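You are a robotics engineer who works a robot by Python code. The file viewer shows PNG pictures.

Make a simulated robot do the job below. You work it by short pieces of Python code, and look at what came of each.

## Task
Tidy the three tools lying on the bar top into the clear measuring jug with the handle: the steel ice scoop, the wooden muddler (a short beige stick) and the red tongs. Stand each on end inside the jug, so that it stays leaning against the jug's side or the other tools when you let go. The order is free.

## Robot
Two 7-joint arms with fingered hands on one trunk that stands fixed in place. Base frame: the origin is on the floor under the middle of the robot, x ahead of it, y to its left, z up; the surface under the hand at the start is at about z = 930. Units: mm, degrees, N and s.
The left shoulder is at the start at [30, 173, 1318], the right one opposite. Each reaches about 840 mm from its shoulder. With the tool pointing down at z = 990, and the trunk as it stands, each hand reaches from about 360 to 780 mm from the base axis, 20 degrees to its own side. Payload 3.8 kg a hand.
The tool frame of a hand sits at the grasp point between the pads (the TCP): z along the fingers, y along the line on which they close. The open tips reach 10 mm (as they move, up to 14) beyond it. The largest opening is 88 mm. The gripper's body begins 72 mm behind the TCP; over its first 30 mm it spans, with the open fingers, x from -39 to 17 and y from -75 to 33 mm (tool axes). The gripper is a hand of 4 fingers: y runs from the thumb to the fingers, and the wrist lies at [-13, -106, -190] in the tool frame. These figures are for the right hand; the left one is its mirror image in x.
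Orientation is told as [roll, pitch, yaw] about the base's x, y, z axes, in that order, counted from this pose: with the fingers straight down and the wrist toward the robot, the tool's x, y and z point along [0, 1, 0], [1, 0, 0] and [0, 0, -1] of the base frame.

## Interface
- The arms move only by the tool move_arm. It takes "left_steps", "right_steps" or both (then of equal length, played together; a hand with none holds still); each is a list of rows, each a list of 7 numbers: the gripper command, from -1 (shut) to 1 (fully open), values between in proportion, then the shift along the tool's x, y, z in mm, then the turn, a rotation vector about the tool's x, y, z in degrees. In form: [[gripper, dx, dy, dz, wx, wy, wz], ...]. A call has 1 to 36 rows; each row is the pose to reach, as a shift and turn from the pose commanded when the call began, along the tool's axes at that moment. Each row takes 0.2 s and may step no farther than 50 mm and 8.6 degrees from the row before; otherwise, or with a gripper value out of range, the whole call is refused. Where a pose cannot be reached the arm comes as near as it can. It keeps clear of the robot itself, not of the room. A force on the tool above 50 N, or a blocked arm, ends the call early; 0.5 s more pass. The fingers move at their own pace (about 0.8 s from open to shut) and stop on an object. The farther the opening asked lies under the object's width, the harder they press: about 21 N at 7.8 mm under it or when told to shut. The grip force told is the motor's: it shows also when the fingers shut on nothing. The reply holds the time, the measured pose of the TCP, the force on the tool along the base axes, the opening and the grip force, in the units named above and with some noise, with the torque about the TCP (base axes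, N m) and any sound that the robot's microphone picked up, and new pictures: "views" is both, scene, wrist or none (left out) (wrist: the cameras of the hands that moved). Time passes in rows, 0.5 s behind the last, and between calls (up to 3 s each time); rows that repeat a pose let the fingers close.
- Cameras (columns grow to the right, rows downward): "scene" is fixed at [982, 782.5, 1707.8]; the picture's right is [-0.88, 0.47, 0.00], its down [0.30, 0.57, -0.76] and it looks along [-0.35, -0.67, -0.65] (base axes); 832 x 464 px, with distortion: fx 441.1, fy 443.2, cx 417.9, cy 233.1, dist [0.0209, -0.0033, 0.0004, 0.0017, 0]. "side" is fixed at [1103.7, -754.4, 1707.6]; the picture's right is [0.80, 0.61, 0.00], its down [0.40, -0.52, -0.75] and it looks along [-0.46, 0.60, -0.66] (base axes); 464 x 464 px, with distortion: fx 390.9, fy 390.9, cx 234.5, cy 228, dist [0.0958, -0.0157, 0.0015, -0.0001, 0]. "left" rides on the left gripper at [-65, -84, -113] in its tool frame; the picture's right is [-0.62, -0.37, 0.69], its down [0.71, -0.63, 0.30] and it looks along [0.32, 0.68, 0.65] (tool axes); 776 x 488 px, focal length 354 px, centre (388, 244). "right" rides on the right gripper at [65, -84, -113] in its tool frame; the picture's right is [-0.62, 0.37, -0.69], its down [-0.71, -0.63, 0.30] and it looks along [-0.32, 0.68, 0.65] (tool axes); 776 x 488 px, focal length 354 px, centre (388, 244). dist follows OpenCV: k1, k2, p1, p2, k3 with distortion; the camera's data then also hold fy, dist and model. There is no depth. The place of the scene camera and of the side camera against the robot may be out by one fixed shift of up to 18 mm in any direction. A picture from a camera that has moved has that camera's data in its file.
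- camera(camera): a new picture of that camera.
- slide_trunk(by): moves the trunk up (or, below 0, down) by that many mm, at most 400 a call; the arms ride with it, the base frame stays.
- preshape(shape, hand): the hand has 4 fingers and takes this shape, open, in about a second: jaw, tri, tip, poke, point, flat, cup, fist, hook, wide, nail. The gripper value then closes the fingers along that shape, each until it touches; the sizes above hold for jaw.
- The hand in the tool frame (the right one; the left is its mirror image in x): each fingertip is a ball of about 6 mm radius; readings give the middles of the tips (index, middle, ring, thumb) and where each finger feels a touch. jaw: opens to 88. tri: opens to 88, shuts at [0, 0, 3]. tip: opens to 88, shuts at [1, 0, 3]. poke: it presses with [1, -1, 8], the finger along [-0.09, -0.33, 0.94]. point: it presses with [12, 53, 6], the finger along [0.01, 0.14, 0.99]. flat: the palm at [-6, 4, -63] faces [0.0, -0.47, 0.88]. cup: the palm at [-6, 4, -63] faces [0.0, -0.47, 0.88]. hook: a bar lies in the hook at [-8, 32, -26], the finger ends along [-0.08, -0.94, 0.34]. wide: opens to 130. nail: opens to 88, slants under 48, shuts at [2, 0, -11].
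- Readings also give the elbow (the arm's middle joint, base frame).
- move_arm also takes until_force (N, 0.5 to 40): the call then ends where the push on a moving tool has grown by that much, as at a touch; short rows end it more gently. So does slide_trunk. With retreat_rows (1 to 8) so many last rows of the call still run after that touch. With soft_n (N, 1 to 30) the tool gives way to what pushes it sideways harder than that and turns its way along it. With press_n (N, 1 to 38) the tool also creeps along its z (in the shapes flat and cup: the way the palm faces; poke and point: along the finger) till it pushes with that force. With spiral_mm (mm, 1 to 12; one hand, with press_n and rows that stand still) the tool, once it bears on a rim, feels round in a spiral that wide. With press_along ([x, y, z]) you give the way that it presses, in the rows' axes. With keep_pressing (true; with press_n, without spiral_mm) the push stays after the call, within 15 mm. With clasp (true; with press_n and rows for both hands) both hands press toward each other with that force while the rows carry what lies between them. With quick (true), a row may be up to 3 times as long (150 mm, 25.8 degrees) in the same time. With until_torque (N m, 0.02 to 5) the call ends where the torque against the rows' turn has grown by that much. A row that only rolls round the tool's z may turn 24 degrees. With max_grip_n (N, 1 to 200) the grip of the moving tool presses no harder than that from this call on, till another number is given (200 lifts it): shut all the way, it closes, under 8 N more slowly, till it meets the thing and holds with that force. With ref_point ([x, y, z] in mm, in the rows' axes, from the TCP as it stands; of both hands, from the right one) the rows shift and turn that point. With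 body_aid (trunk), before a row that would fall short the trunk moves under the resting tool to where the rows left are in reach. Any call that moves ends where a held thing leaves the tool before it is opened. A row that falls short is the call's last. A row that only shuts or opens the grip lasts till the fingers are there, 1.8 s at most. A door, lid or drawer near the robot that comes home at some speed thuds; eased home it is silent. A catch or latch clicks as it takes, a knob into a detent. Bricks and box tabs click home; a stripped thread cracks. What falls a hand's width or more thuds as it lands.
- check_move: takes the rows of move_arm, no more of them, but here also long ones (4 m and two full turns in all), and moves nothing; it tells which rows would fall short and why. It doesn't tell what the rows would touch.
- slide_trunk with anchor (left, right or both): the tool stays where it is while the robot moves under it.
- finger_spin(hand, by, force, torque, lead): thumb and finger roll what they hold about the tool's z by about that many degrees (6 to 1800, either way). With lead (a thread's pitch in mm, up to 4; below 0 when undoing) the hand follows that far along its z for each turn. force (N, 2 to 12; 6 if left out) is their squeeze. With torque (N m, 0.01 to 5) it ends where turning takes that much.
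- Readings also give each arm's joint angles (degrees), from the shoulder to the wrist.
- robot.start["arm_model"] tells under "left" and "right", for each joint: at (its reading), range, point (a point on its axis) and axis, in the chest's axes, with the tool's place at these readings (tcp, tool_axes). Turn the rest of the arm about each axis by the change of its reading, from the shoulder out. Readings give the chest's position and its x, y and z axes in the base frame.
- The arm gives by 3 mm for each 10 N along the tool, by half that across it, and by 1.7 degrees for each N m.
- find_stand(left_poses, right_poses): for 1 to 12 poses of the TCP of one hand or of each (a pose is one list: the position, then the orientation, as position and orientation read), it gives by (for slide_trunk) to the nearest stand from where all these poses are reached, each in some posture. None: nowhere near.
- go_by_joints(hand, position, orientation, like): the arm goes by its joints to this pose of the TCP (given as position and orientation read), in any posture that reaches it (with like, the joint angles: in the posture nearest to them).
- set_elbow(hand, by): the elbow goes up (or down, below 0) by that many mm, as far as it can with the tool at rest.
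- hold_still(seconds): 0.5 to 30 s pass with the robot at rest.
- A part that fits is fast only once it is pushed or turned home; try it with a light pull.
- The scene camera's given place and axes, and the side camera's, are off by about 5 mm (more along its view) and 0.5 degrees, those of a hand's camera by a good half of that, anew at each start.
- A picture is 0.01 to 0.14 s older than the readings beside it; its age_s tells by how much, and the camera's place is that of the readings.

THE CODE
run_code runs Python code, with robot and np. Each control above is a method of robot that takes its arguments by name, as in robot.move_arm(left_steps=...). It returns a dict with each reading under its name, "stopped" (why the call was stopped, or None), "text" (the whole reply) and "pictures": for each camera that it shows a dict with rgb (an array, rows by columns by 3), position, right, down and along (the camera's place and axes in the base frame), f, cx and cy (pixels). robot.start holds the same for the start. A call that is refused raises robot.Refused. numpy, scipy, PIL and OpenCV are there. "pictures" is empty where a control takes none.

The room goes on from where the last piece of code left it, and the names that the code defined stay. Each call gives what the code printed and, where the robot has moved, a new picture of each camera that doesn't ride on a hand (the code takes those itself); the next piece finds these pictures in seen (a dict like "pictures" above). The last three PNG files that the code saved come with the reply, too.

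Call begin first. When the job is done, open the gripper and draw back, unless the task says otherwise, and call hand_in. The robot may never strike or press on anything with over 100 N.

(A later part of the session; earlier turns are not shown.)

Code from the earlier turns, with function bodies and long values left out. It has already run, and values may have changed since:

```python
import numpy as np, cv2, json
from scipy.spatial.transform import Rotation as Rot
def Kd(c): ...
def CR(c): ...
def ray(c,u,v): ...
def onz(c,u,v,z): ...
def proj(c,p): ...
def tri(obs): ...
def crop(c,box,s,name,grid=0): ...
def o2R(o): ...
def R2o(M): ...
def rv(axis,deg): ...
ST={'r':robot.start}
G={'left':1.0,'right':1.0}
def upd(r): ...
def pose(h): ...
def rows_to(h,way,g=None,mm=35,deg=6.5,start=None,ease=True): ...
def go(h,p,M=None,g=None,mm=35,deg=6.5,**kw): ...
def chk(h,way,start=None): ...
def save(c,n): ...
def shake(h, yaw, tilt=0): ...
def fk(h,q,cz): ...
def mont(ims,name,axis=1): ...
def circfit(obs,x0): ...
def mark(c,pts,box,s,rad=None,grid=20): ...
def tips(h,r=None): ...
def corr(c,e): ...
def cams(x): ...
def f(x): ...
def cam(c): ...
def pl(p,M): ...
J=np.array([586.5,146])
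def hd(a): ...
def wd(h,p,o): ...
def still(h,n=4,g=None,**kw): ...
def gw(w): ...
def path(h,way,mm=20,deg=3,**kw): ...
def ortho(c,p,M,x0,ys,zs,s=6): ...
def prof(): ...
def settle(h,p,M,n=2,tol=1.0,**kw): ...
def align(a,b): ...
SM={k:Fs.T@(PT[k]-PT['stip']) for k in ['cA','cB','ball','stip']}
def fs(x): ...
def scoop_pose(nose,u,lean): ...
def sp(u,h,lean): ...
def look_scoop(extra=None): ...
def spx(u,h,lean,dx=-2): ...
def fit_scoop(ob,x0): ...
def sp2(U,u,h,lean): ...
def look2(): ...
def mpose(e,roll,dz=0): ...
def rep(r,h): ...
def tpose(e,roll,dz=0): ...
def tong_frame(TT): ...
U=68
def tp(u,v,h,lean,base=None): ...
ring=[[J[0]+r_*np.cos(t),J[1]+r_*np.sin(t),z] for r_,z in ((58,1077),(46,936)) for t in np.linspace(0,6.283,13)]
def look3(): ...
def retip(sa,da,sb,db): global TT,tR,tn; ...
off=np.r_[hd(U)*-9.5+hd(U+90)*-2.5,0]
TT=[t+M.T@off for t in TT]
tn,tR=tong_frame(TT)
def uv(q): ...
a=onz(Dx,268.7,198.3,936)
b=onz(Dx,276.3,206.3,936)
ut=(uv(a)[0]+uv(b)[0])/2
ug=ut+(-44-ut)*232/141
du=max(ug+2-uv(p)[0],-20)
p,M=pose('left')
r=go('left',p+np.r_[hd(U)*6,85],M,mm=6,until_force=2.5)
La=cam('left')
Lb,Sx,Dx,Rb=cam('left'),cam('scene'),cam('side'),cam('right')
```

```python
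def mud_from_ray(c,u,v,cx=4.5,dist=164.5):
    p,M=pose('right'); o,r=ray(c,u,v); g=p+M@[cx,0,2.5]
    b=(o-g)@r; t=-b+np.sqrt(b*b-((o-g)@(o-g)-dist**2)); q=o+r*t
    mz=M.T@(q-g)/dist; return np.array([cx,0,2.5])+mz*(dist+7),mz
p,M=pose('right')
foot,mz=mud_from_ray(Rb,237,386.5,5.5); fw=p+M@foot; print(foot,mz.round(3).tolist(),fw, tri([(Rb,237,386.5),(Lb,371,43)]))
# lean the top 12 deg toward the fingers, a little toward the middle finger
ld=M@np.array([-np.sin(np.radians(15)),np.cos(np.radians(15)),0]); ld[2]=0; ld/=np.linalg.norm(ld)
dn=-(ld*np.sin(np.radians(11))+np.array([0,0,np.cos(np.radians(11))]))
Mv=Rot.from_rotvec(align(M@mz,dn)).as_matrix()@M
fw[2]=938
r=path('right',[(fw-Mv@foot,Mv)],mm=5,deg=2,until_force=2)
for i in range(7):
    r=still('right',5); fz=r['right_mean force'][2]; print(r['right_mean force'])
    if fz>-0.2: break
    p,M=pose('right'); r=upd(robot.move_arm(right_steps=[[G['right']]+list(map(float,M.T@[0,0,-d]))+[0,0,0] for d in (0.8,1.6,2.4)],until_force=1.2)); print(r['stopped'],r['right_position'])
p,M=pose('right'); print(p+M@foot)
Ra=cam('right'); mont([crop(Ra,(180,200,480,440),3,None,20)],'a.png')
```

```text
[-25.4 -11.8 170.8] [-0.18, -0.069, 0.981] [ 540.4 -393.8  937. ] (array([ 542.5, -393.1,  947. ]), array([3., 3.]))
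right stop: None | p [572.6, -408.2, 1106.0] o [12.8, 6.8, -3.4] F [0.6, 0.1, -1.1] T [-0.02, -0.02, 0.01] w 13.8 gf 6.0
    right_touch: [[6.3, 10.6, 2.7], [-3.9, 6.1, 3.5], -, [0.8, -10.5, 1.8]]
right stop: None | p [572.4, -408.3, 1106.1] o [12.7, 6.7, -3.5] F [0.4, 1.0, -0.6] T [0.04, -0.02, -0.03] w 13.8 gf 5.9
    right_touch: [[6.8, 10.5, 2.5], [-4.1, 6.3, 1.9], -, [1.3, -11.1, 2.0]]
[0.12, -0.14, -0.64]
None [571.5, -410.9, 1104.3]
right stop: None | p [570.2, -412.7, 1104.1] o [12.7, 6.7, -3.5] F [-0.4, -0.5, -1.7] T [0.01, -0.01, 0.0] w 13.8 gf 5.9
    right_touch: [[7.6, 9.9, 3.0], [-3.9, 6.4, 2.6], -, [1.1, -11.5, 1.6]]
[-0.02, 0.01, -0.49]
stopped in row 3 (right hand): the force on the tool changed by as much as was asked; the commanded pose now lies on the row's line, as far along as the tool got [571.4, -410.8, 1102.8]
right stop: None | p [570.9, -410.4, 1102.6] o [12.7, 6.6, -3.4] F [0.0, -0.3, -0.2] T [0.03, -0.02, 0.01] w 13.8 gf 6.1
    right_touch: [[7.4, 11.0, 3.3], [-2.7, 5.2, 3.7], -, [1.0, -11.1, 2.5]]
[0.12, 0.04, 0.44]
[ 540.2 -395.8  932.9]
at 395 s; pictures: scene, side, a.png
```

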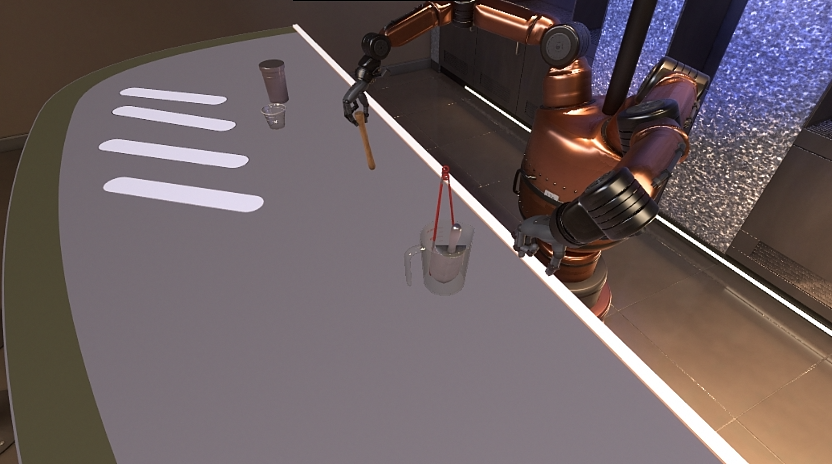

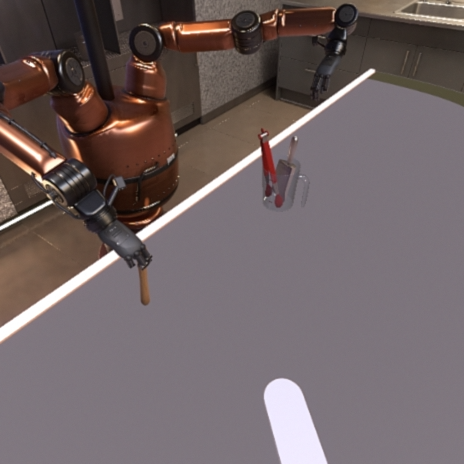

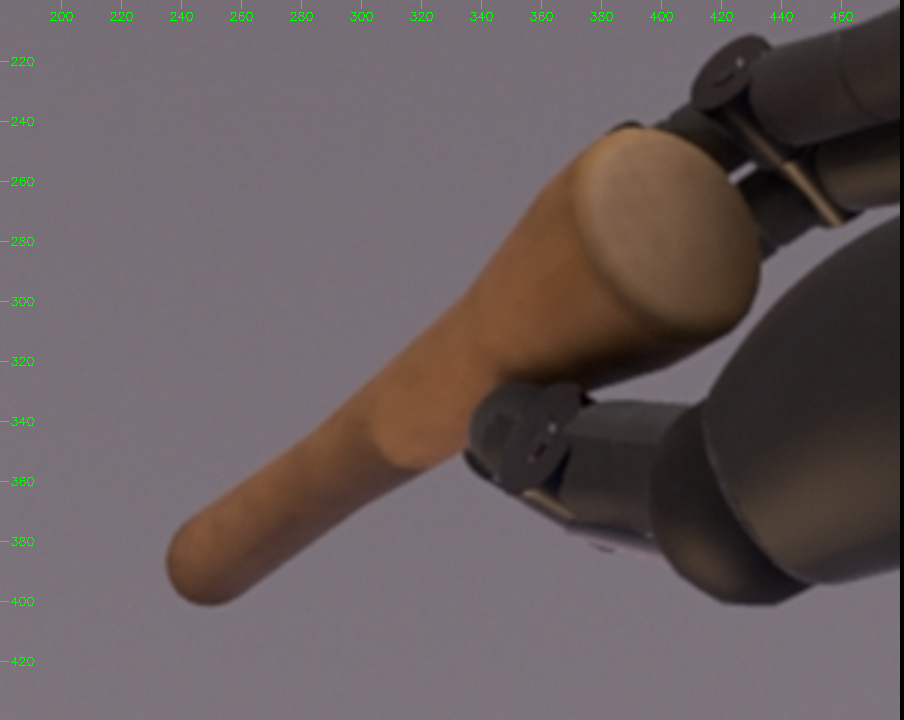

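```python
p,M=pose('right')
foot,mz=mud_from_ray(Ra,250,386.5,5.5); fw=p+M@foot; g=p+M@[5.5,0,2.5]; d=g-fw
print(fw,d,'heading',np.degrees(np.arctan2(d[1],d[0])),'tool y heading',np.degrees(np.arctan2(M[1,1],M[0,1])))
hy_=np.degrees(np.arctan2(M[1,1],M[0,1])); want=hd(hy_-24)*33
sh=np.r_[want-d[:2],-1.0]; print(sh)
go('right',p+sh,M,mm=2)
r=still('right',4,g=gw(21.5),max_grip_n=6); print(r['right_fingertips'])
r=still('right',3); print(r['right_fingertips'])
Ra=cam('right')
r=still('right',4,g=-1,max_grip_n=6); print(r['right_fingertips'])
Rb=cam('right'); mont([crop(x,(180,200,480,440),3,None,20) for x in (Ra,Rb)],'a.png')
```

```text
[ 546.3 -404.6  931.7] [ 24.8   0.1 169.7] heading 0.20274933466155207 tool y heading -3.4000000000000004
[  4.5 -15.3  -1. ]
right stop: None | p [574.9, -425.9, 1102.3] o [12.6, 6.7, -3.4] F [0.1, 0.6, 0.8] T [0.01, 0.0, 0.02] w 13.8 gf 6.1
    right_touch: [[6.8, 11.2, 2.7], [-3.1, 6.8, 2.7], -, [0.2, -11.5, 2.2]]
right stop: None | p [574.9, -425.8, 1102.1] o [12.6, 6.7, -3.4] F [0.7, -0.3, 1.3] T [-0.01, 0.01, -0.02] w 19.6 gf 0.1
[[8.3, 17.1, 4.1], [-8.2, 16.2, 4.5], [-21.5, -5.2, -47.0], [0.5, -18.6, 3.2]]
right stop: None | p [574.9, -425.8, 1102.0] o [12.6, 6.7, -3.4] F [-0.1, 0.3, -0.2] T [0.03, 0.03, 0.04] w 20.0 gf 0.0
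[[8.3, 17.1, 4.1], [-8.2, 17.1, 4.0], [-21.5, -5.2, -47.0], [0.5, -18.6, 3.2]]
right stop: None | p [575.0, -425.7, 1101.8] o [12.6, 6.7, -3.4] F [-0.8, 0.7, 0.3] T [0.01, -0.05, 0.01] w 13.8 gf 5.6
    right_touch: [[5.8, 8.9, 2.4], [-5.9, 10.4, 3.0], -, [0.0, -10.8, 2.4]]
[[7.7, 12.8, 4.0], [-7.9, 13.2, 4.2], [-21.3, -5.7, -52.4], [1.0, -15.4, 2.8]]
at 401 s; pictures: scene, side, a.png
```

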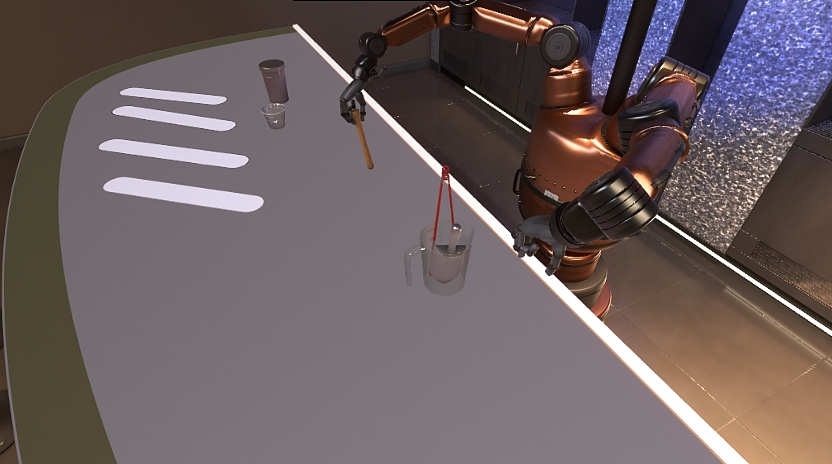

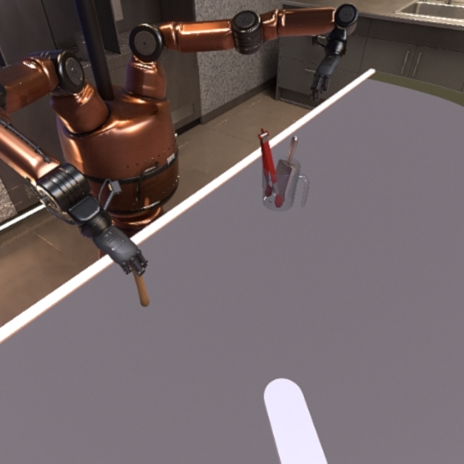

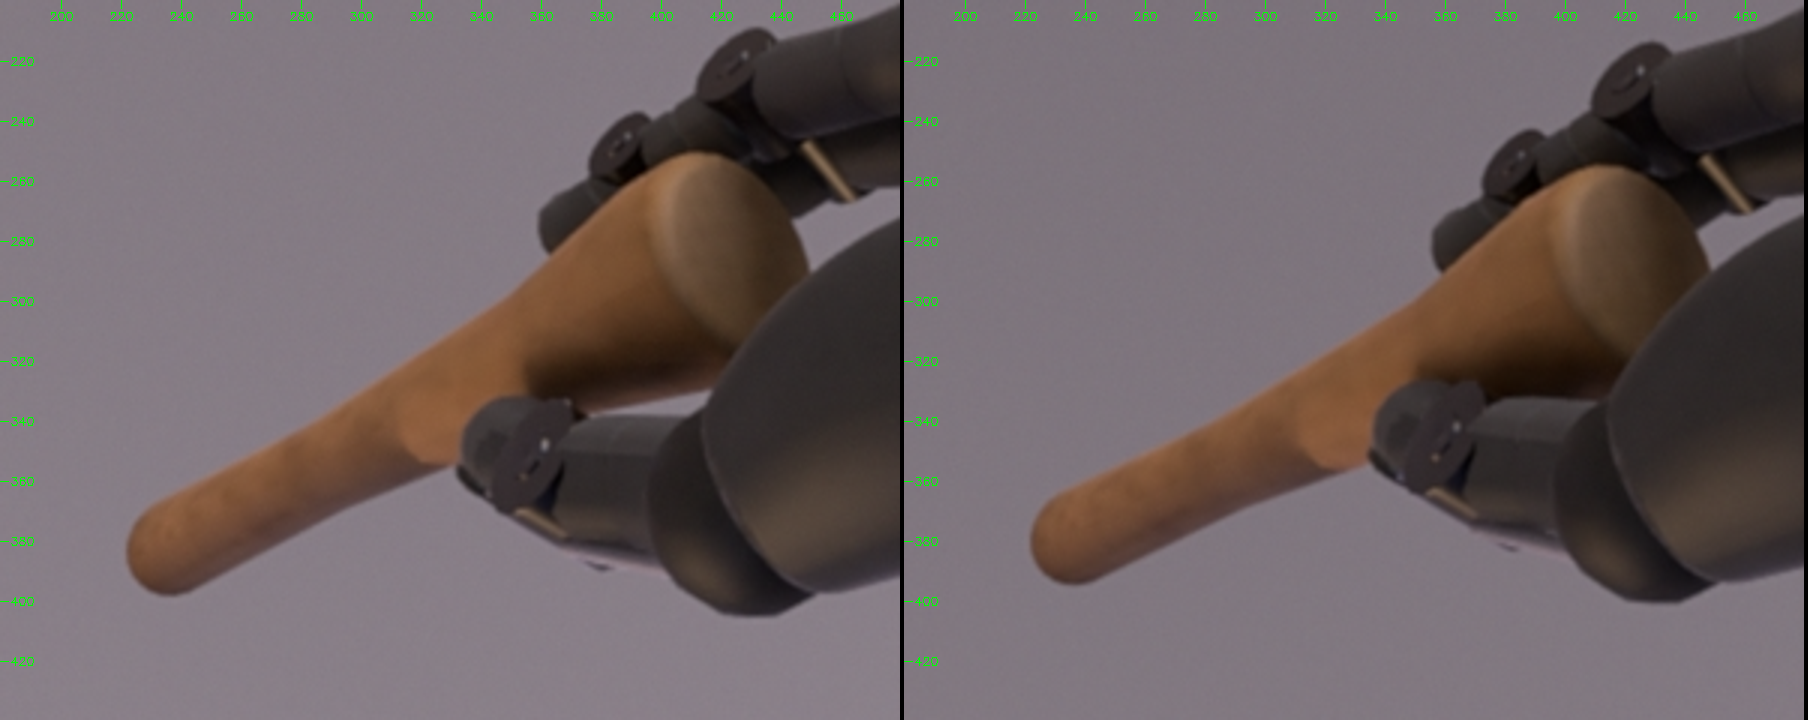

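```python
ob=[(La,'cB',540,275,2),(La,'cA',501.5,225,1),(La,'ball',472,247,2),(Lb,'cB',423.7,169,1),(Lb,'ball',350,172.5,1.5),(Sx,'cB',465.3,244.7,.7),(Sx,'cA',435.5,244.7,.7),(Sx,'ball',456,227.5,.8),(Dx,'cB',279.3,159,.7),(Dx,'cA',291.3,168.5,.7),(Dx,'ball',294.5,138.5,.7),(Sx,'stip',443.5,282.3,1.5)]
ns,Rs=fit_scoop(ob,list([590,155,935])+list(Rot.from_matrix(rv([0,0,1],68)@rv([0,1,0],18)).as_rotvec()))
hg,e=tri([(La,529,88),(Lb,309,57),(Sx,445,173),(Dx,263,134.5)]); print('hinge',uv(hg),e)
tA,e=tri([(La,558,238),(Dx,278,207),(Sx,429.5,275)]); print(uv(tA),e)
tB,e=tri([(La,601,269),(Dx,267.7,196),(Lb,472,196)]); print(uv(tB),e)
print('scoop',[uv(ns+Rs@SM[k]) for k in SM])
# point cloud of obstacles
OB=[]
for a in np.arange(0,131,4):
    dep=35*np.sqrt(max(0.02,1-(max(0,40-a)/40)**2)); n0=6.7*min(1,a/20)
    for th in np.linspace(-90,90,19):
        n=6.7-35*(1-np.cos(np.radians(th))); 
        if 6.7-n<=dep+.1: OB.append(ns+Rs@[min(n,n0),-2.4*a/131+35*np.sin(np.radians(th)),a])
for s in np.arange(-37,33,3): OB.append(ns+Rs@[-28.3,s,130.7])
for a in np.arange(131,220,5):
    for th in np.arange(0,360,45): OB.append(ns+Rs@[-14.5-(a-131)*.112+9.5*np.cos(np.radians(th)),-1.5+9.5*np.sin(np.radians(th)),a])
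ax=hg-(tA+tB)/2; wv=np.cross(tB-tA,ax); wv/=np.linalg.norm(wv); sv=(tB-tA)/np.linalg.norm(tB-tA)
for t_,sg in ((tA,-1),(tB,1)):
    top=hg+sv*6*sg; Ln=np.linalg.norm(top-t_)
    for s in np.arange(0,Ln+22,4):
        w=15*np.sqrt(max(0.05,1-((s-25)/28)**2)) if s<50 else (14 if s>Ln-10 else 9)
        for k in (-1,-.5,0,.5,1):
            for th in (-2.5,2.5): OB.append(t_+(top-t_)*s/Ln+wv*w*k+sv*th)
OB=np.array(OB)
def mrad(s): return np.interp(s,[0,8,25,105,165,198,204],[7,11,11.5,8.7,10,14.3,14.3])
def clear(f,dirv,smin=0):
    d=OB-f; s=np.clip(d@dirv,smin,204); return (np.linalg.norm(d-np.outer(s,dirv),axis=1)-mrad(s)).min()
res=[]
for fu in range(-30,1,3):
  for fv in range(-18,19,3):
    f=np.r_[J+hd(U)*fu+hd(U+90)*fv,935]
    for az in list(range(150,200,5))+list(range(-50,10,5)):
        top=np.r_[J+hd(az)*48,1077]; dv=(top-f)/np.linalg.norm(top-f)
        res.append((round(clear(f,dv),1),fu,fv,az,round(np.degrees(np.arccos(dv[2])))))
res.sort(reverse=True)
print([r_ for r_ in res if r_[3]>100][:8]); print([r_ for r_ in res if r_[3]<100][:8])
```

```text
res [ 4.8 -4.   0.3  0.2 -0.9 -0.1  0.2  1.9 -0.7 -0.4  1.1  1.5 -1.1 -0.7  0.1  0.1  1.1 -1.2  0.7 -1.4  0.5 -0.2  0.8  0.2]
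nose rel [ 2.5 10.8  2.2] axis lean deg [ 4.2 17.3] convex heading 61.74021364171822
{'cA': array([ 32.4,   8.9, 137.7]), 'cB': array([-29.4,  40.3, 132.7]), 'ball': array([  8.4,  52.7, 208.7]), 'stip': array([ 2.5, 10.8,  2.2])}
hinge [-70.6   3.4 259.4] [0.3 2.2 1.8 0.2]
[-15.1 -33.    5.4] [7.6 7.7 0.6]
[-10.7  30.8   5.7] [5.3 8.6 4. ]
scoop [array([ 20.4, -26.7, 137.7]), array([ 26.4,  42.4, 132.7]), array([ 52.1,  11.9, 208.7]), array([10.9,  1.7,  2.2])]
[(np.float64(6.5), -9, -15, 150, 24), (np.float64(6.1), -6, -15, 155, 24), (np.float64(6.0), -6, -12, 150, 23), (np.float64(6.0), -12, -18, 150, 26), (np.float64(5.8), -6, -15, 150, 24), (np.float64(5.5), -9, -18, 155, 25), (np.float64(5.2), -9, -18, 150, 25), (np.float64(5.2), -12, -15, 150, 25)]
[(np.float64(4.4), 0, 15, -40, 24), (np.float64(4.0), -6, 15, -35, 24), (np.float64(3.6), -9, 18, -30, 25), (np.float64(3.5), -15, 18, -25, 25), (np.float64(3.4), -3, 15, -40, 24), (np.float64(3.4), -6, 18, -35, 25), (np.float64(3.4), -12, 18, -30, 25), (np.float64(3.4), -21, 18, -20, 26)]
at 401 s; pictures: none, as the robot has not moved
```

```python
p,M=pose('right')
foot,mz=mud_from_ray(Rb,236,380,0.3); print(foot,p+M@foot)
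ang=np.degrees(np.arctan2(foot[0],foot[2]))-4   # turn hand about its y so the foot lies 4 deg toward +x
g=p+M@[0,0,2.5]; M2=M@rv([0,1,0],ang)
print(ang)
r=go('right',g-M2@[0,0,2.5],M2,deg=2)
p,M=pose('right')
r=go('right',p+[0,0,10],M,mm=3,max_grip_n=8)
Rb=cam('right')
def find_tail(c):
    im=c['rgb'].astype(int); m=((im[...,0]-im[...,2])>28)&(im[...,0]>im[...,1]+18)&(im[...,1]>im[...,2]-5)
    m[:,:100]=0; m[:280]=0; m[:,340:]=0
    n,lab,st,_=cv2.connectedComponentsWithStats(m.astype(np.uint8)); k=1+np.argmax(st[1:,4]); ys,xs=np.nonzero(lab==k)
    P_=np.c_[xs,ys].astype(float); c0=P_.mean(0); u_=np.linalg.svd(P_-c0,full_matrices=False)[2][0]; u_*=-np.sign(u_[0])
    t=(P_-c0)@u_; e=P_[(t>t.max()-19)&(t<t.max()-9)].mean(0); return e
e=find_tail(Rb); foot,mz=mud_from_ray(Rb,*e,0.3); print(e,foot)
HS=[((7,14,3),7),((-7,14,3),7),((0,-15,2),7),((7,25,-6),8),((-7,28,-8),8),((7,31,-26),9),((-8,37,-29),9),((7,28,-45),9),((-9,31,-48),9),((7,25,-63),10),((-10,25,-66),10),((-27,20,-62),11),((-25,18,-32),9),((-22,3,-38),8),((-21,-5,-52),7),((0,-23,-12),9),((0,-29,-38),10),((0,-24,-60),14),((-22,0,-80),17),((0,0,-80),17),((-22,-30,-98),18),((0,-30,-98),18),((-13,-62,-130),38),((-13,-106,-190),50),((65,-84,-113),28),((30,-72,-125),12)]
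def hclear(p,M): 
    c=[np.linalg.norm(OB-(p+M@np.array(s)),axis=1).min()-r_ for s,r_ in HS]; return round(min(c),1),HS[int(np.argmin(c))][0]
def mp(fu,fv,h,lean,az,yaw):
    f=np.r_[J+hd(U)*fu+hd(U+90)*fv,935+h]; dn=-np.r_[hd(az)*np.sin(np.radians(lean)),np.cos(np.radians(lean))]
    M0=o2R([0,0,yaw]); Mx=Rot.from_rotvec(align(M0@mz,dn)).as_matrix()@M0
    return f-Mx@foot,Mx,f,-dn
plan=[(-8,22,175,12),(-8,14,140,12),(-8,4,90,13),(-8,-4,45,15),(-8,-9,10,17),(-8,-9,0,17),(-8,-9,0,21.5)]
for yaw in (-22,-10,0):
    print(yaw,[(hclear(*mp(*q,153,yaw)[:2])[0],round(clear(*mp(*q,153,yaw)[2:]),1)) for q in plan],hclear(*mp(*plan[-1],153,yaw)[:2]))
print(mp(*plan[-1],153,-10)[0],R2o(mp(*plan[-1],153,-10)[1]))
mont([mark(Rb,[pose('right')[0]+pose('right')[1]@(foot-mz*7)],(180,200,480,440),3)],'a.png')
```

```text
[-22.9  -6.9 172.3] [ 548.9 -408.9  930.7]
-11.561838347341618
right stop: None | p [576.2, -423.3, 1102.7] o [1.6, 6.5, -3.3] F [0.5, -0.1, 0.2] T [-0.01, -0.02, 0.0] w 13.8 gf 6.9
    right_touch: [[5.6, 9.6, 2.9], [-6.0, 9.9, 2.6], -, [-0.2, -11.2, 2.1]]
right stop: None | p [575.0, -423.7, 1112.6] o [1.6, 6.6, -3.4] F [-0.3, -1.0, -1.7] T [-0.02, 0.03, -0.03] w 13.7 gf 8.5
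    right_touch: [[5.2, 9.6, 3.0], [-6.4, 10.6, 2.7], -, [-0.9, -9.7, 2.1]]
[229.8 375.2] [-16.5  -6.6 173.1]
-22 [(np.float64(80.8), np.float64(25.2)), (np.float64(55.7), np.float64(16.2)), (np.float64(30.0), np.float64(9.6)), (np.float64(22.1), np.float64(8.4)), (np.float64(16.5), np.float64(6.0)), (np.float64(14.4), np.float64(4.7)), (np.float64(26.1), np.float64(1.6))] (np.float64(26.1), (-7, 28, -8))
-10 [(np.float64(82.3), np.float64(25.2)), (np.float64(57.8), np.float64(16.2)), (np.float64(30.8), np.float64(9.6)), (np.float64(22.1), np.float64(8.4)), (np.float64(16.8), np.float64(6.0)), (np.float64(14.4), np.float64(4.7)), (np.float64(25.4), np.float64(1.6))] (np.float64(25.4), (-25, 18, -32))
0 [(np.float64(83.7), np.float64(25.2)), (np.float64(59.8), np.float64(16.2)), (np.float64(33.1), np.float64(9.6)), (np.float64(24.3), np.float64(8.4)), (np.float64(19.3), np.float64(6.0)), (np.float64(16.9), np.float64(4.7)), (np.float64(25.7), np.float64(1.6))] (np.float64(25.7), (7, 25, -6))
[ 534.9  163.6 1096.9] [ -1.4 -22.6  -7.4]
at 404 s; pictures: scene, side, a.png
```

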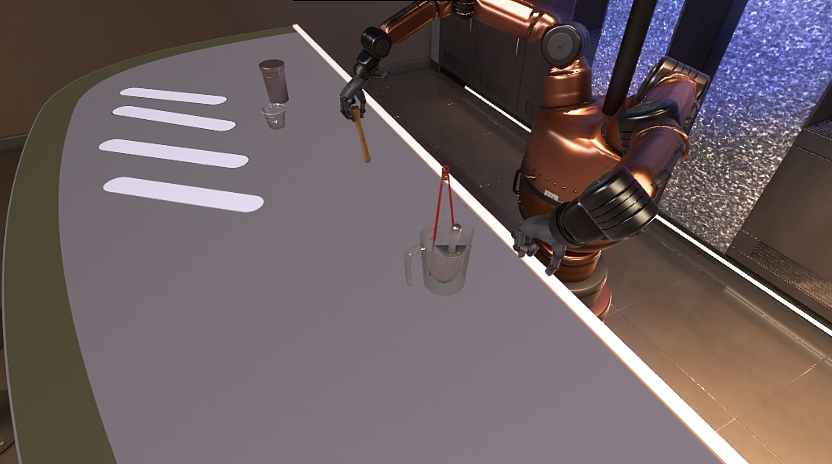

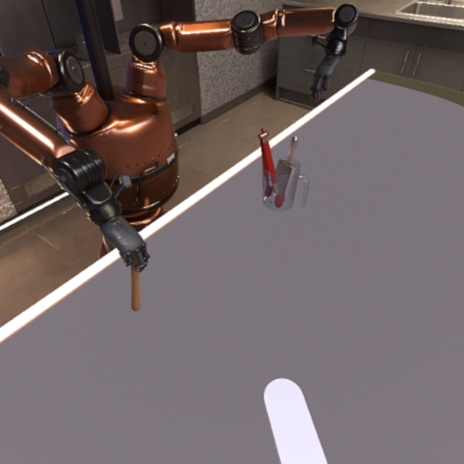

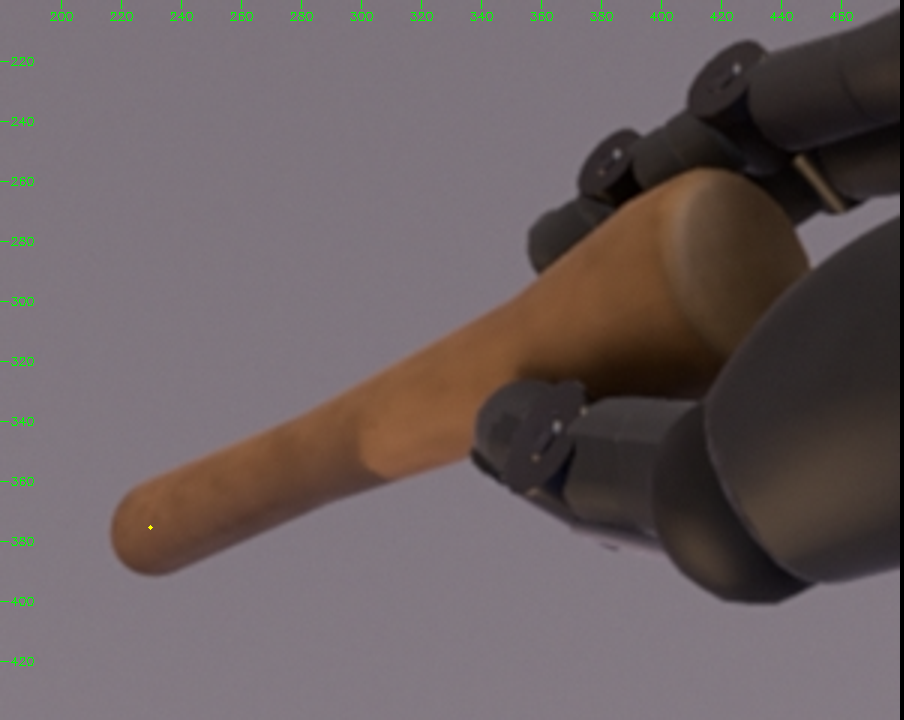

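```python
AZ=153;YW=0
def mpw(f,lean):
    a,b,_,_=mp(0,0,0,lean,AZ,YW); return np.array(f,float)-b@foot,b
way=[mpw([520,-300,960],0),mpw([470,-100,990],0),mpw([460,30,1110],3),mpw([485,175,1125],8),mp(-8,22,178,12,AZ,YW)[:2]]
chk('right',way+[mp(*q,AZ,YW)[:2] for q in plan[2::2]])
for w in (way[:2],way[2:4],way[4:]):
    r=path('right',w,mm=14,deg=3)
    if r['stopped']: break
r=still('right',4)
def look4():
    global foot,mz
    Rb,Lb,Sx,Dx=cam('right'),cam('left'),cam('scene'),cam('side')
    p,M=pose('right'); e=find_tail(Rb); f2,mz2=mud_from_ray(Rb,*e,0.3); print('tail px',e,'foot in tool',f2,'was',foot,'foot uvh',uv(p+M@f2),'tcp',uv(p))
    pts=[p+M@(foot-mz*7),p+M@(foot-mz*204)]
    mont([mark(Rb,pts+ring,(100,220,400,488),3),mark(Lb,pts+ring,(250,0,550,270),3)],'a.png')
    mont([mark(Sx,pts+ring,(395,140,515,305),6),mark(Dx,pts+ring,(235,90,325,220),7)],'b.png')
    print(ST['r']['right_elbow'])
    return Rb,Lb,Sx,Dx,f2,mz2
Rb,Lb,Sx,Dx,f2,mz2=look4()
```

```text
16 every row is in reach
right fingertips at the last pose, as now bent (base frame): [[549.0, 171.0, 1096.0], [551.0, 156.0, 1098.0], [513.0, 146.0, 1147.0], [523.0, 162.0, 1089.0]]
right stop: None | p [473.1, -102.8, 1165.2] o [5.6, -1.7, 0.0] F [0.6, -0.3, -0.2] T [0.0, 0.04, 0.01] w 14.9 gf 8.4
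    right_touch: [[5.6, 8.9, 3.4], [-6.6, 9.9, 2.9], -, [-0.3, -11.0, 2.3]]
right stop: None | p [461.3, 189.6, 1293.0] o [1.8, -9.7, 0.6] F [-0.3, -0.5, -0.2] T [0.0, 0.0, -0.01] w 14.3 gf 8.2
    right_touch: [[5.5, 8.9, 3.4], [-5.6, 9.7, 3.1], -, [-0.5, -10.6, 1.5]]
right stop: None | p [531.1, 157.7, 1284.5] o [-0.2, -12.8, 1.2] F [-0.8, 0.3, -0.3] T [0.02, -0.03, 0.01] w 13.0 gf 8.2
    right_touch: [[7.1, 9.0, 2.6], [-6.0, 10.2, 3.6], -, [1.6, -10.1, 1.8]]
right stop: None | p [529.8, 158.4, 1286.0] o [-0.2, -12.8, 1.2] F [0.7, -0.4, -0.6] T [0.05, 0.0, 0.01] w 13.0 gf 7.8
    right_touch: [[6.9, 8.8, 3.0], [-6.3, 9.8, 3.1], -, [0.8, -9.9, 2.0]]
tail px [196.1 427.3] foot in tool [-17.7 -46.4 166.6] was [-16.5  -6.6 173.1] foot uvh [-29.8  57.7 178.3] tcp [ -9.7  57.2 351. ]
[304.5, -142.6, 1485.0]
at 417 s; pictures: scene, side, a.png, b.png
```

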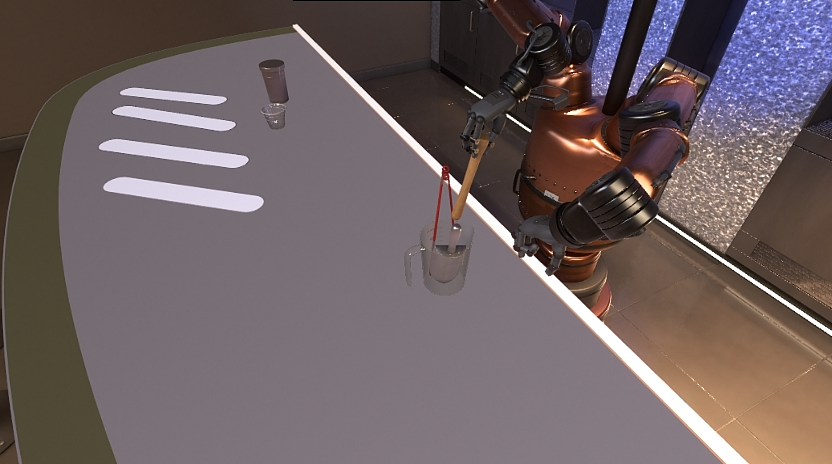

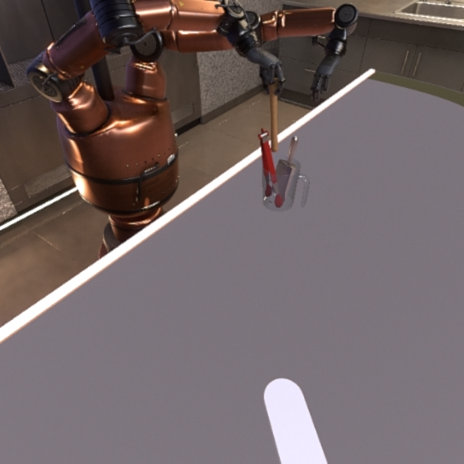

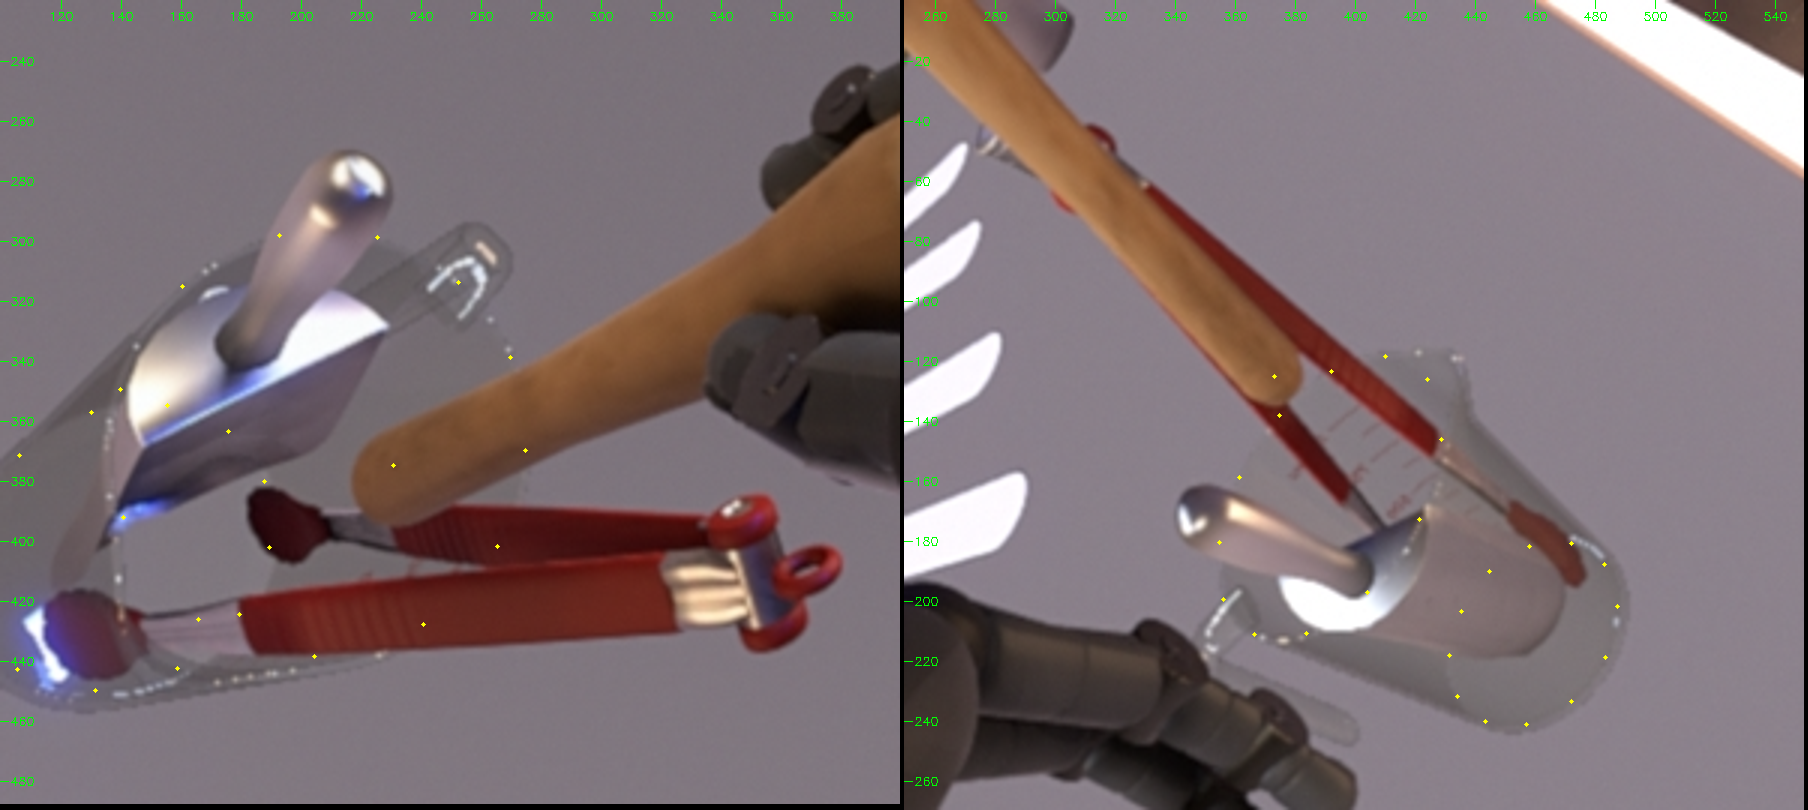

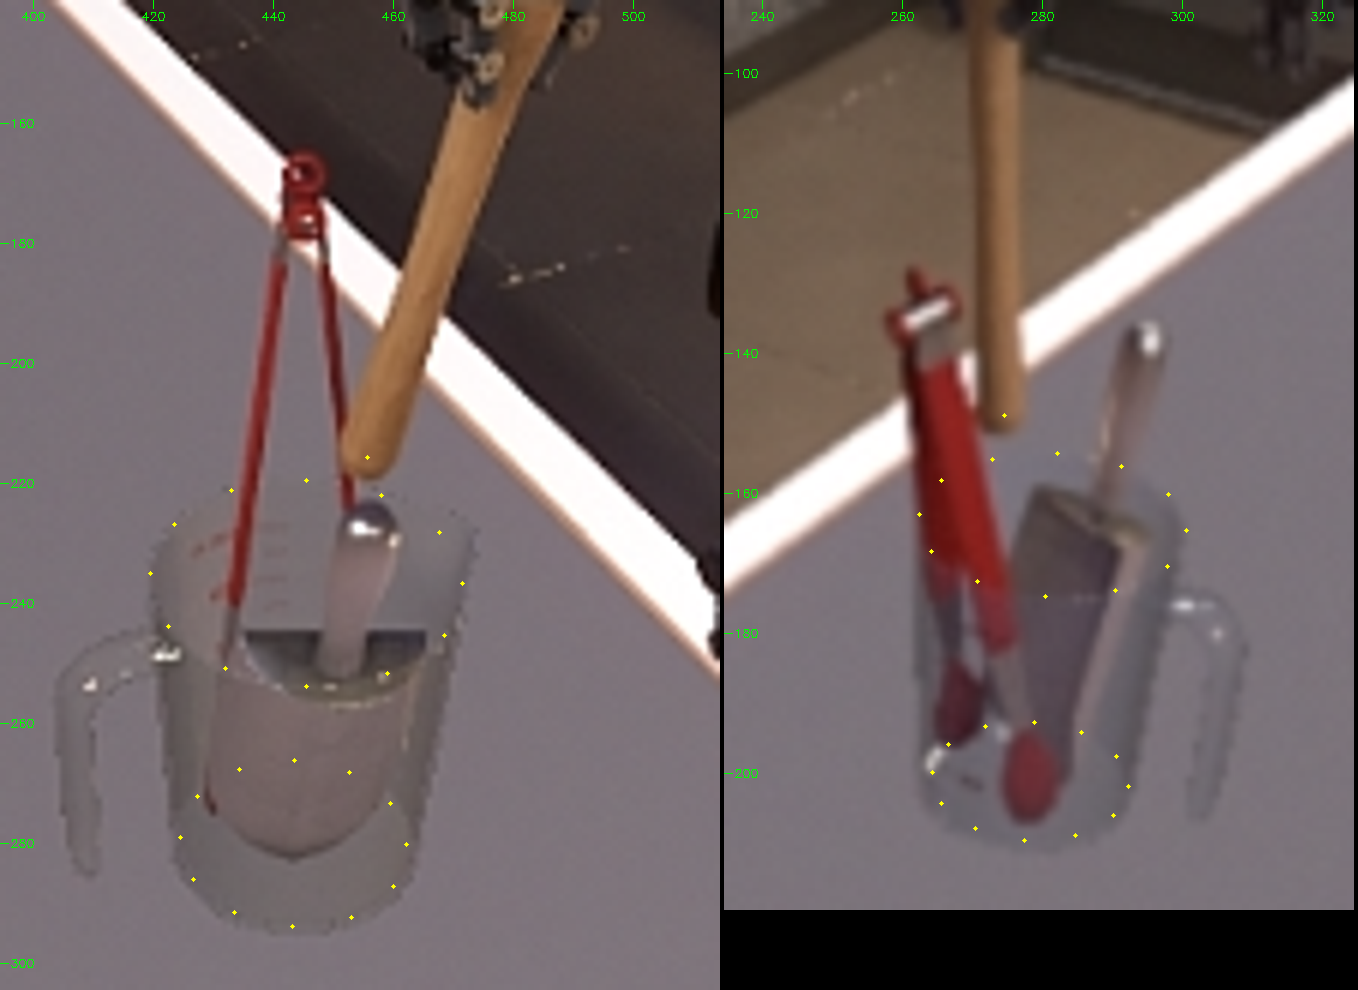

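```python
foot,mz=mud_from_ray(Rb,231.5,380,0.3); print(foot)
p,M=pose('right'); print(uv(p+M@foot))
r=path('right',[mp(-8,14,140,12,AZ,YW)[:2],mp(-8,3,90,13,AZ,YW)[:2]],mm=4,deg=1.5,until_force=1.5)
if not r['stopped']: r=path('right',[mp(-9,-5,55,15,AZ,YW)[:2],mp(-9,-9,30,16.5,AZ,YW)[:2]],mm=3,deg=1,until_force=1.5)
r=still('right',5); print(r['right_mean force'])
def find_tail(c): return np.array([231.5,380])
Rb,Lb,Sx,Dx,f2,mz2=look4()
```

```text
[-19.3  -9.3 172.6]
[-16.6  22.6 180.7]
right stop: None | p [546.8, 159.0, 1193.6] o [0.3, -14.5, 1.8] F [0.5, 0.3, -0.5] T [-0.01, 0.02, 0.01] w 14.0 gf 7.3
    right_touch: [[5.4, 8.3, 2.2], [-7.5, 10.6, 2.8], -, [-0.5, -9.4, 1.6]]
right stop: None | p [546.9, 155.7, 1132.2] o [-1.3, -17.6, 2.2] F [-0.2, -0.1, -0.4] T [-0.01, 0.01, 0.0] w 14.0 gf 7.7
    right_touch: [[6.8, 8.5, 2.6], [-7.1, 10.1, 2.9], -, [0.8, -10.4, 2.0]]
right stop: None | p [546.9, 155.9, 1132.5] o [-1.2, -17.6, 2.1] F [-0.7, -0.3, -1.0] T [0.01, 0.02, -0.01] w 14.0 gf 7.6
    right_touch: [[5.5, 9.3, 2.9], [-7.2, 10.0, 2.9], -, [-0.2, -10.5, 2.1]]
[-0.26, 0.12, -0.61]
tail px [231.5 380. ] foot in tool [-19.9  -9.8 172.5] was [-19.3  -9.3 172.6] foot uvh [-9.7 -8.1 30.5] tcp [ -5.7  40.4 197.5]
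[335.3, -126.2, 1408.5]
at 428 s; pictures: scene, side, a.png, b.png
```

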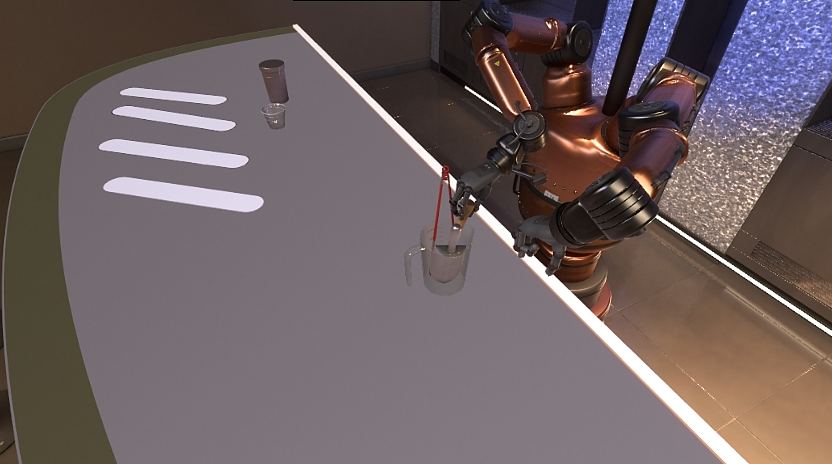

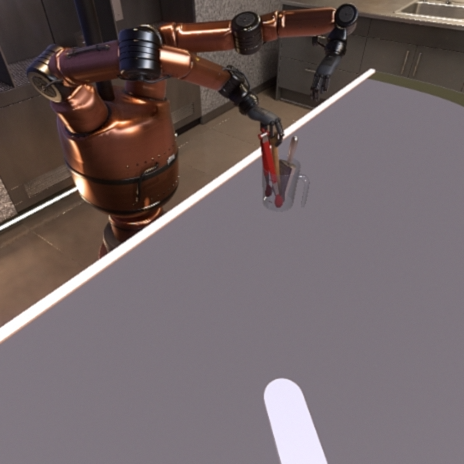

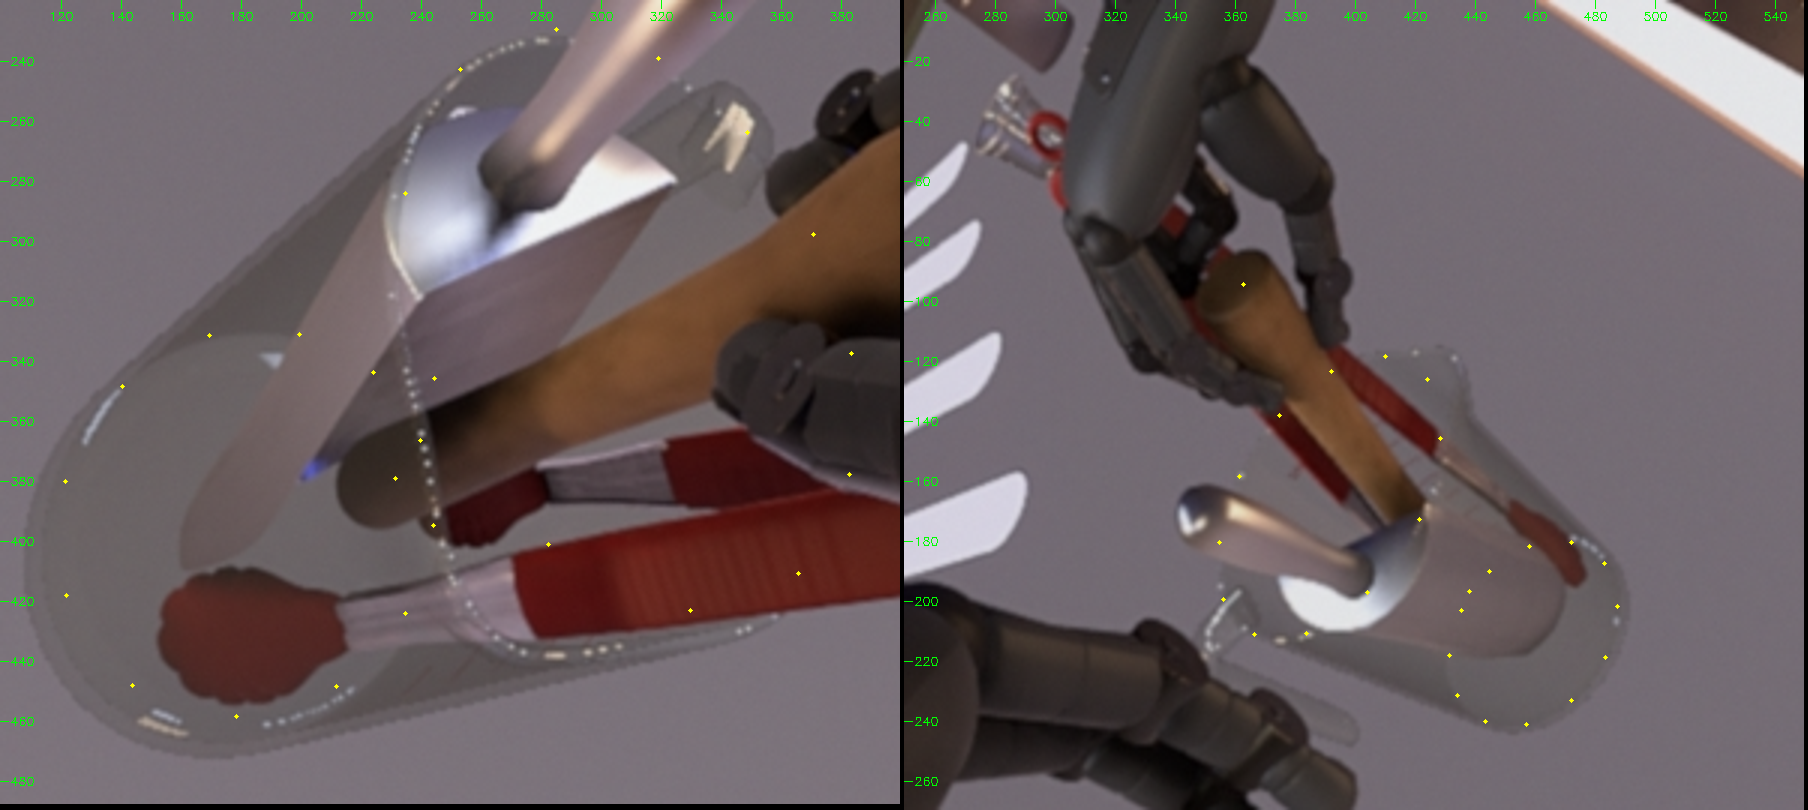

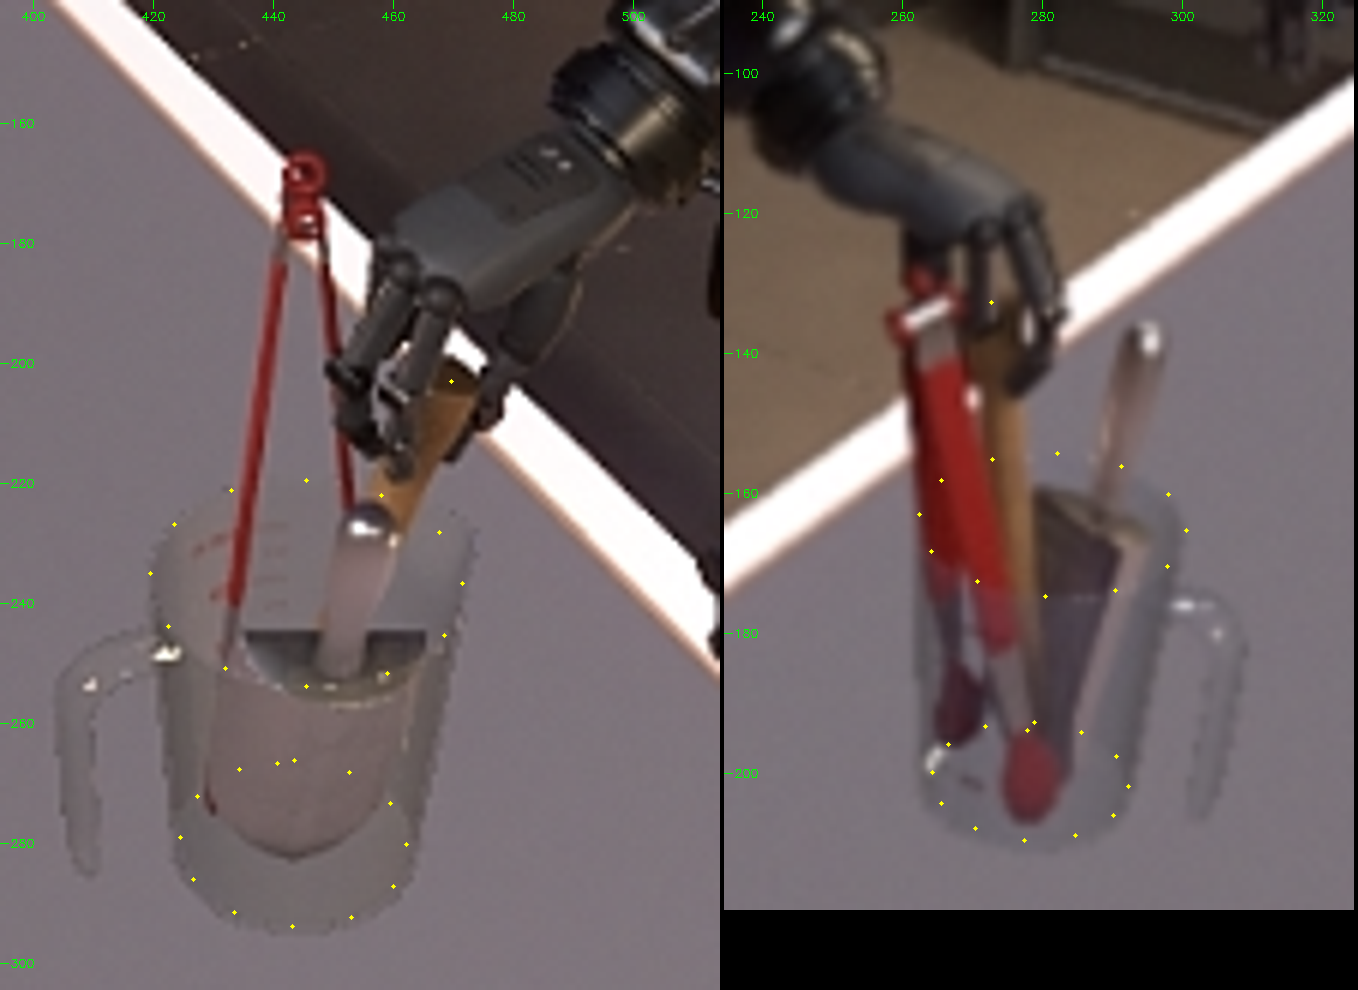

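```python
foot,mz=mud_from_ray(Rb,226,381,0.3); p,M=pose('right'); print(uv(p+M@foot))
r=path('right',[mp(-11,-9,7,18.5,AZ,YW)[:2]],mm=2.5,deg=1,until_force=1.5)
for i in range(7):
    r=still('right',6); fz=r['right_mean force'][2]; print(r['right_mean force'])
    if fz>-0.2: break
    p,M=pose('right'); r=upd(robot.move_arm(right_steps=[[G['right']]+list(map(float,M.T@[0,0,-d]))+[0,0,0] for d in (0.8,1.6,2.4)],until_force=1.2)); print(r['stopped'],r['right_position'])
def find_tail(c): return np.array([226,381])
Rb,Lb,Sx,Dx,f2,mz2=look4()
```

```text
[-8.1 -4.6 29.5]
right stop: None | p [541.5, 157.0, 1105.5] o [-3.3, -20.7, 2.7] F [-0.2, -0.8, -0.6] T [-0.01, 0.03, 0.02] w 14.1 gf 7.6
    right_touch: [[5.5, 10.1, 3.4], [-4.4, 9.3, 2.8], -, [-0.2, -10.7, 2.2]]
right stop: None | p [541.4, 157.3, 1105.5] o [-3.3, -20.7, 2.7] F [0.5, 0.8, -0.2] T [0.01, 0.02, -0.02] w 14.1 gf 8.0
    right_touch: [[6.9, 9.0, 2.4], [-4.9, 9.9, 3.1], -, [-0.5, -10.2, 1.3]]
[0.16, -0.09, -0.86]
None [543.5, 156.8, 1104.3]
right stop: None | p [543.8, 157.0, 1104.2] o [-3.3, -20.7, 2.7] F [0.2, 0.4, -0.8] T [0.02, 0.05, -0.04] w 14.0 gf 8.2
    right_touch: [[4.6, 9.9, 3.1], [-6.5, 9.5, 2.5], -, [-0.3, -11.2, 1.8]]
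[0.02, -0.12, -0.4]
None [542.6, 156.3, 1102.0]
right stop: None | p [542.6, 156.2, 1102.0] o [-3.3, -20.7, 2.7] F [-0.8, -0.3, -0.6] T [-0.01, 0.02, 0.04] w 14.0 gf 8.3
    right_touch: [[4.9, 9.7, 2.8], [-6.3, 10.2, 2.1], -, [-1.2, -11.0, 2.3]]
[-0.2, 0.09, -0.69]
None [541.3, 158.4, 1098.6]
right stop: None | p [541.4, 158.3, 1098.7] o [-3.3, -20.7, 2.7] F [-0.2, -0.8, 0.5] T [-0.01, 0.02, 0.0] w 14.0 gf 7.9
    right_touch: [[5.7, 8.6, 3.6], [-5.8, 10.1, 3.5], -, [-1.8, -11.0, 2.1]]
[-0.1, -0.16, -0.04]
tail px [226 381] foot in tool [-16.  -11.  172.9] was [-17.  -12.6 172.7] foot uvh [ -7.9 -10.2  -0.8] tcp [ -5.5  46.4 163.7]
[337.8, -104.8, 1387.8]
at 439 s; pictures: scene, side, a.png, b.png
```

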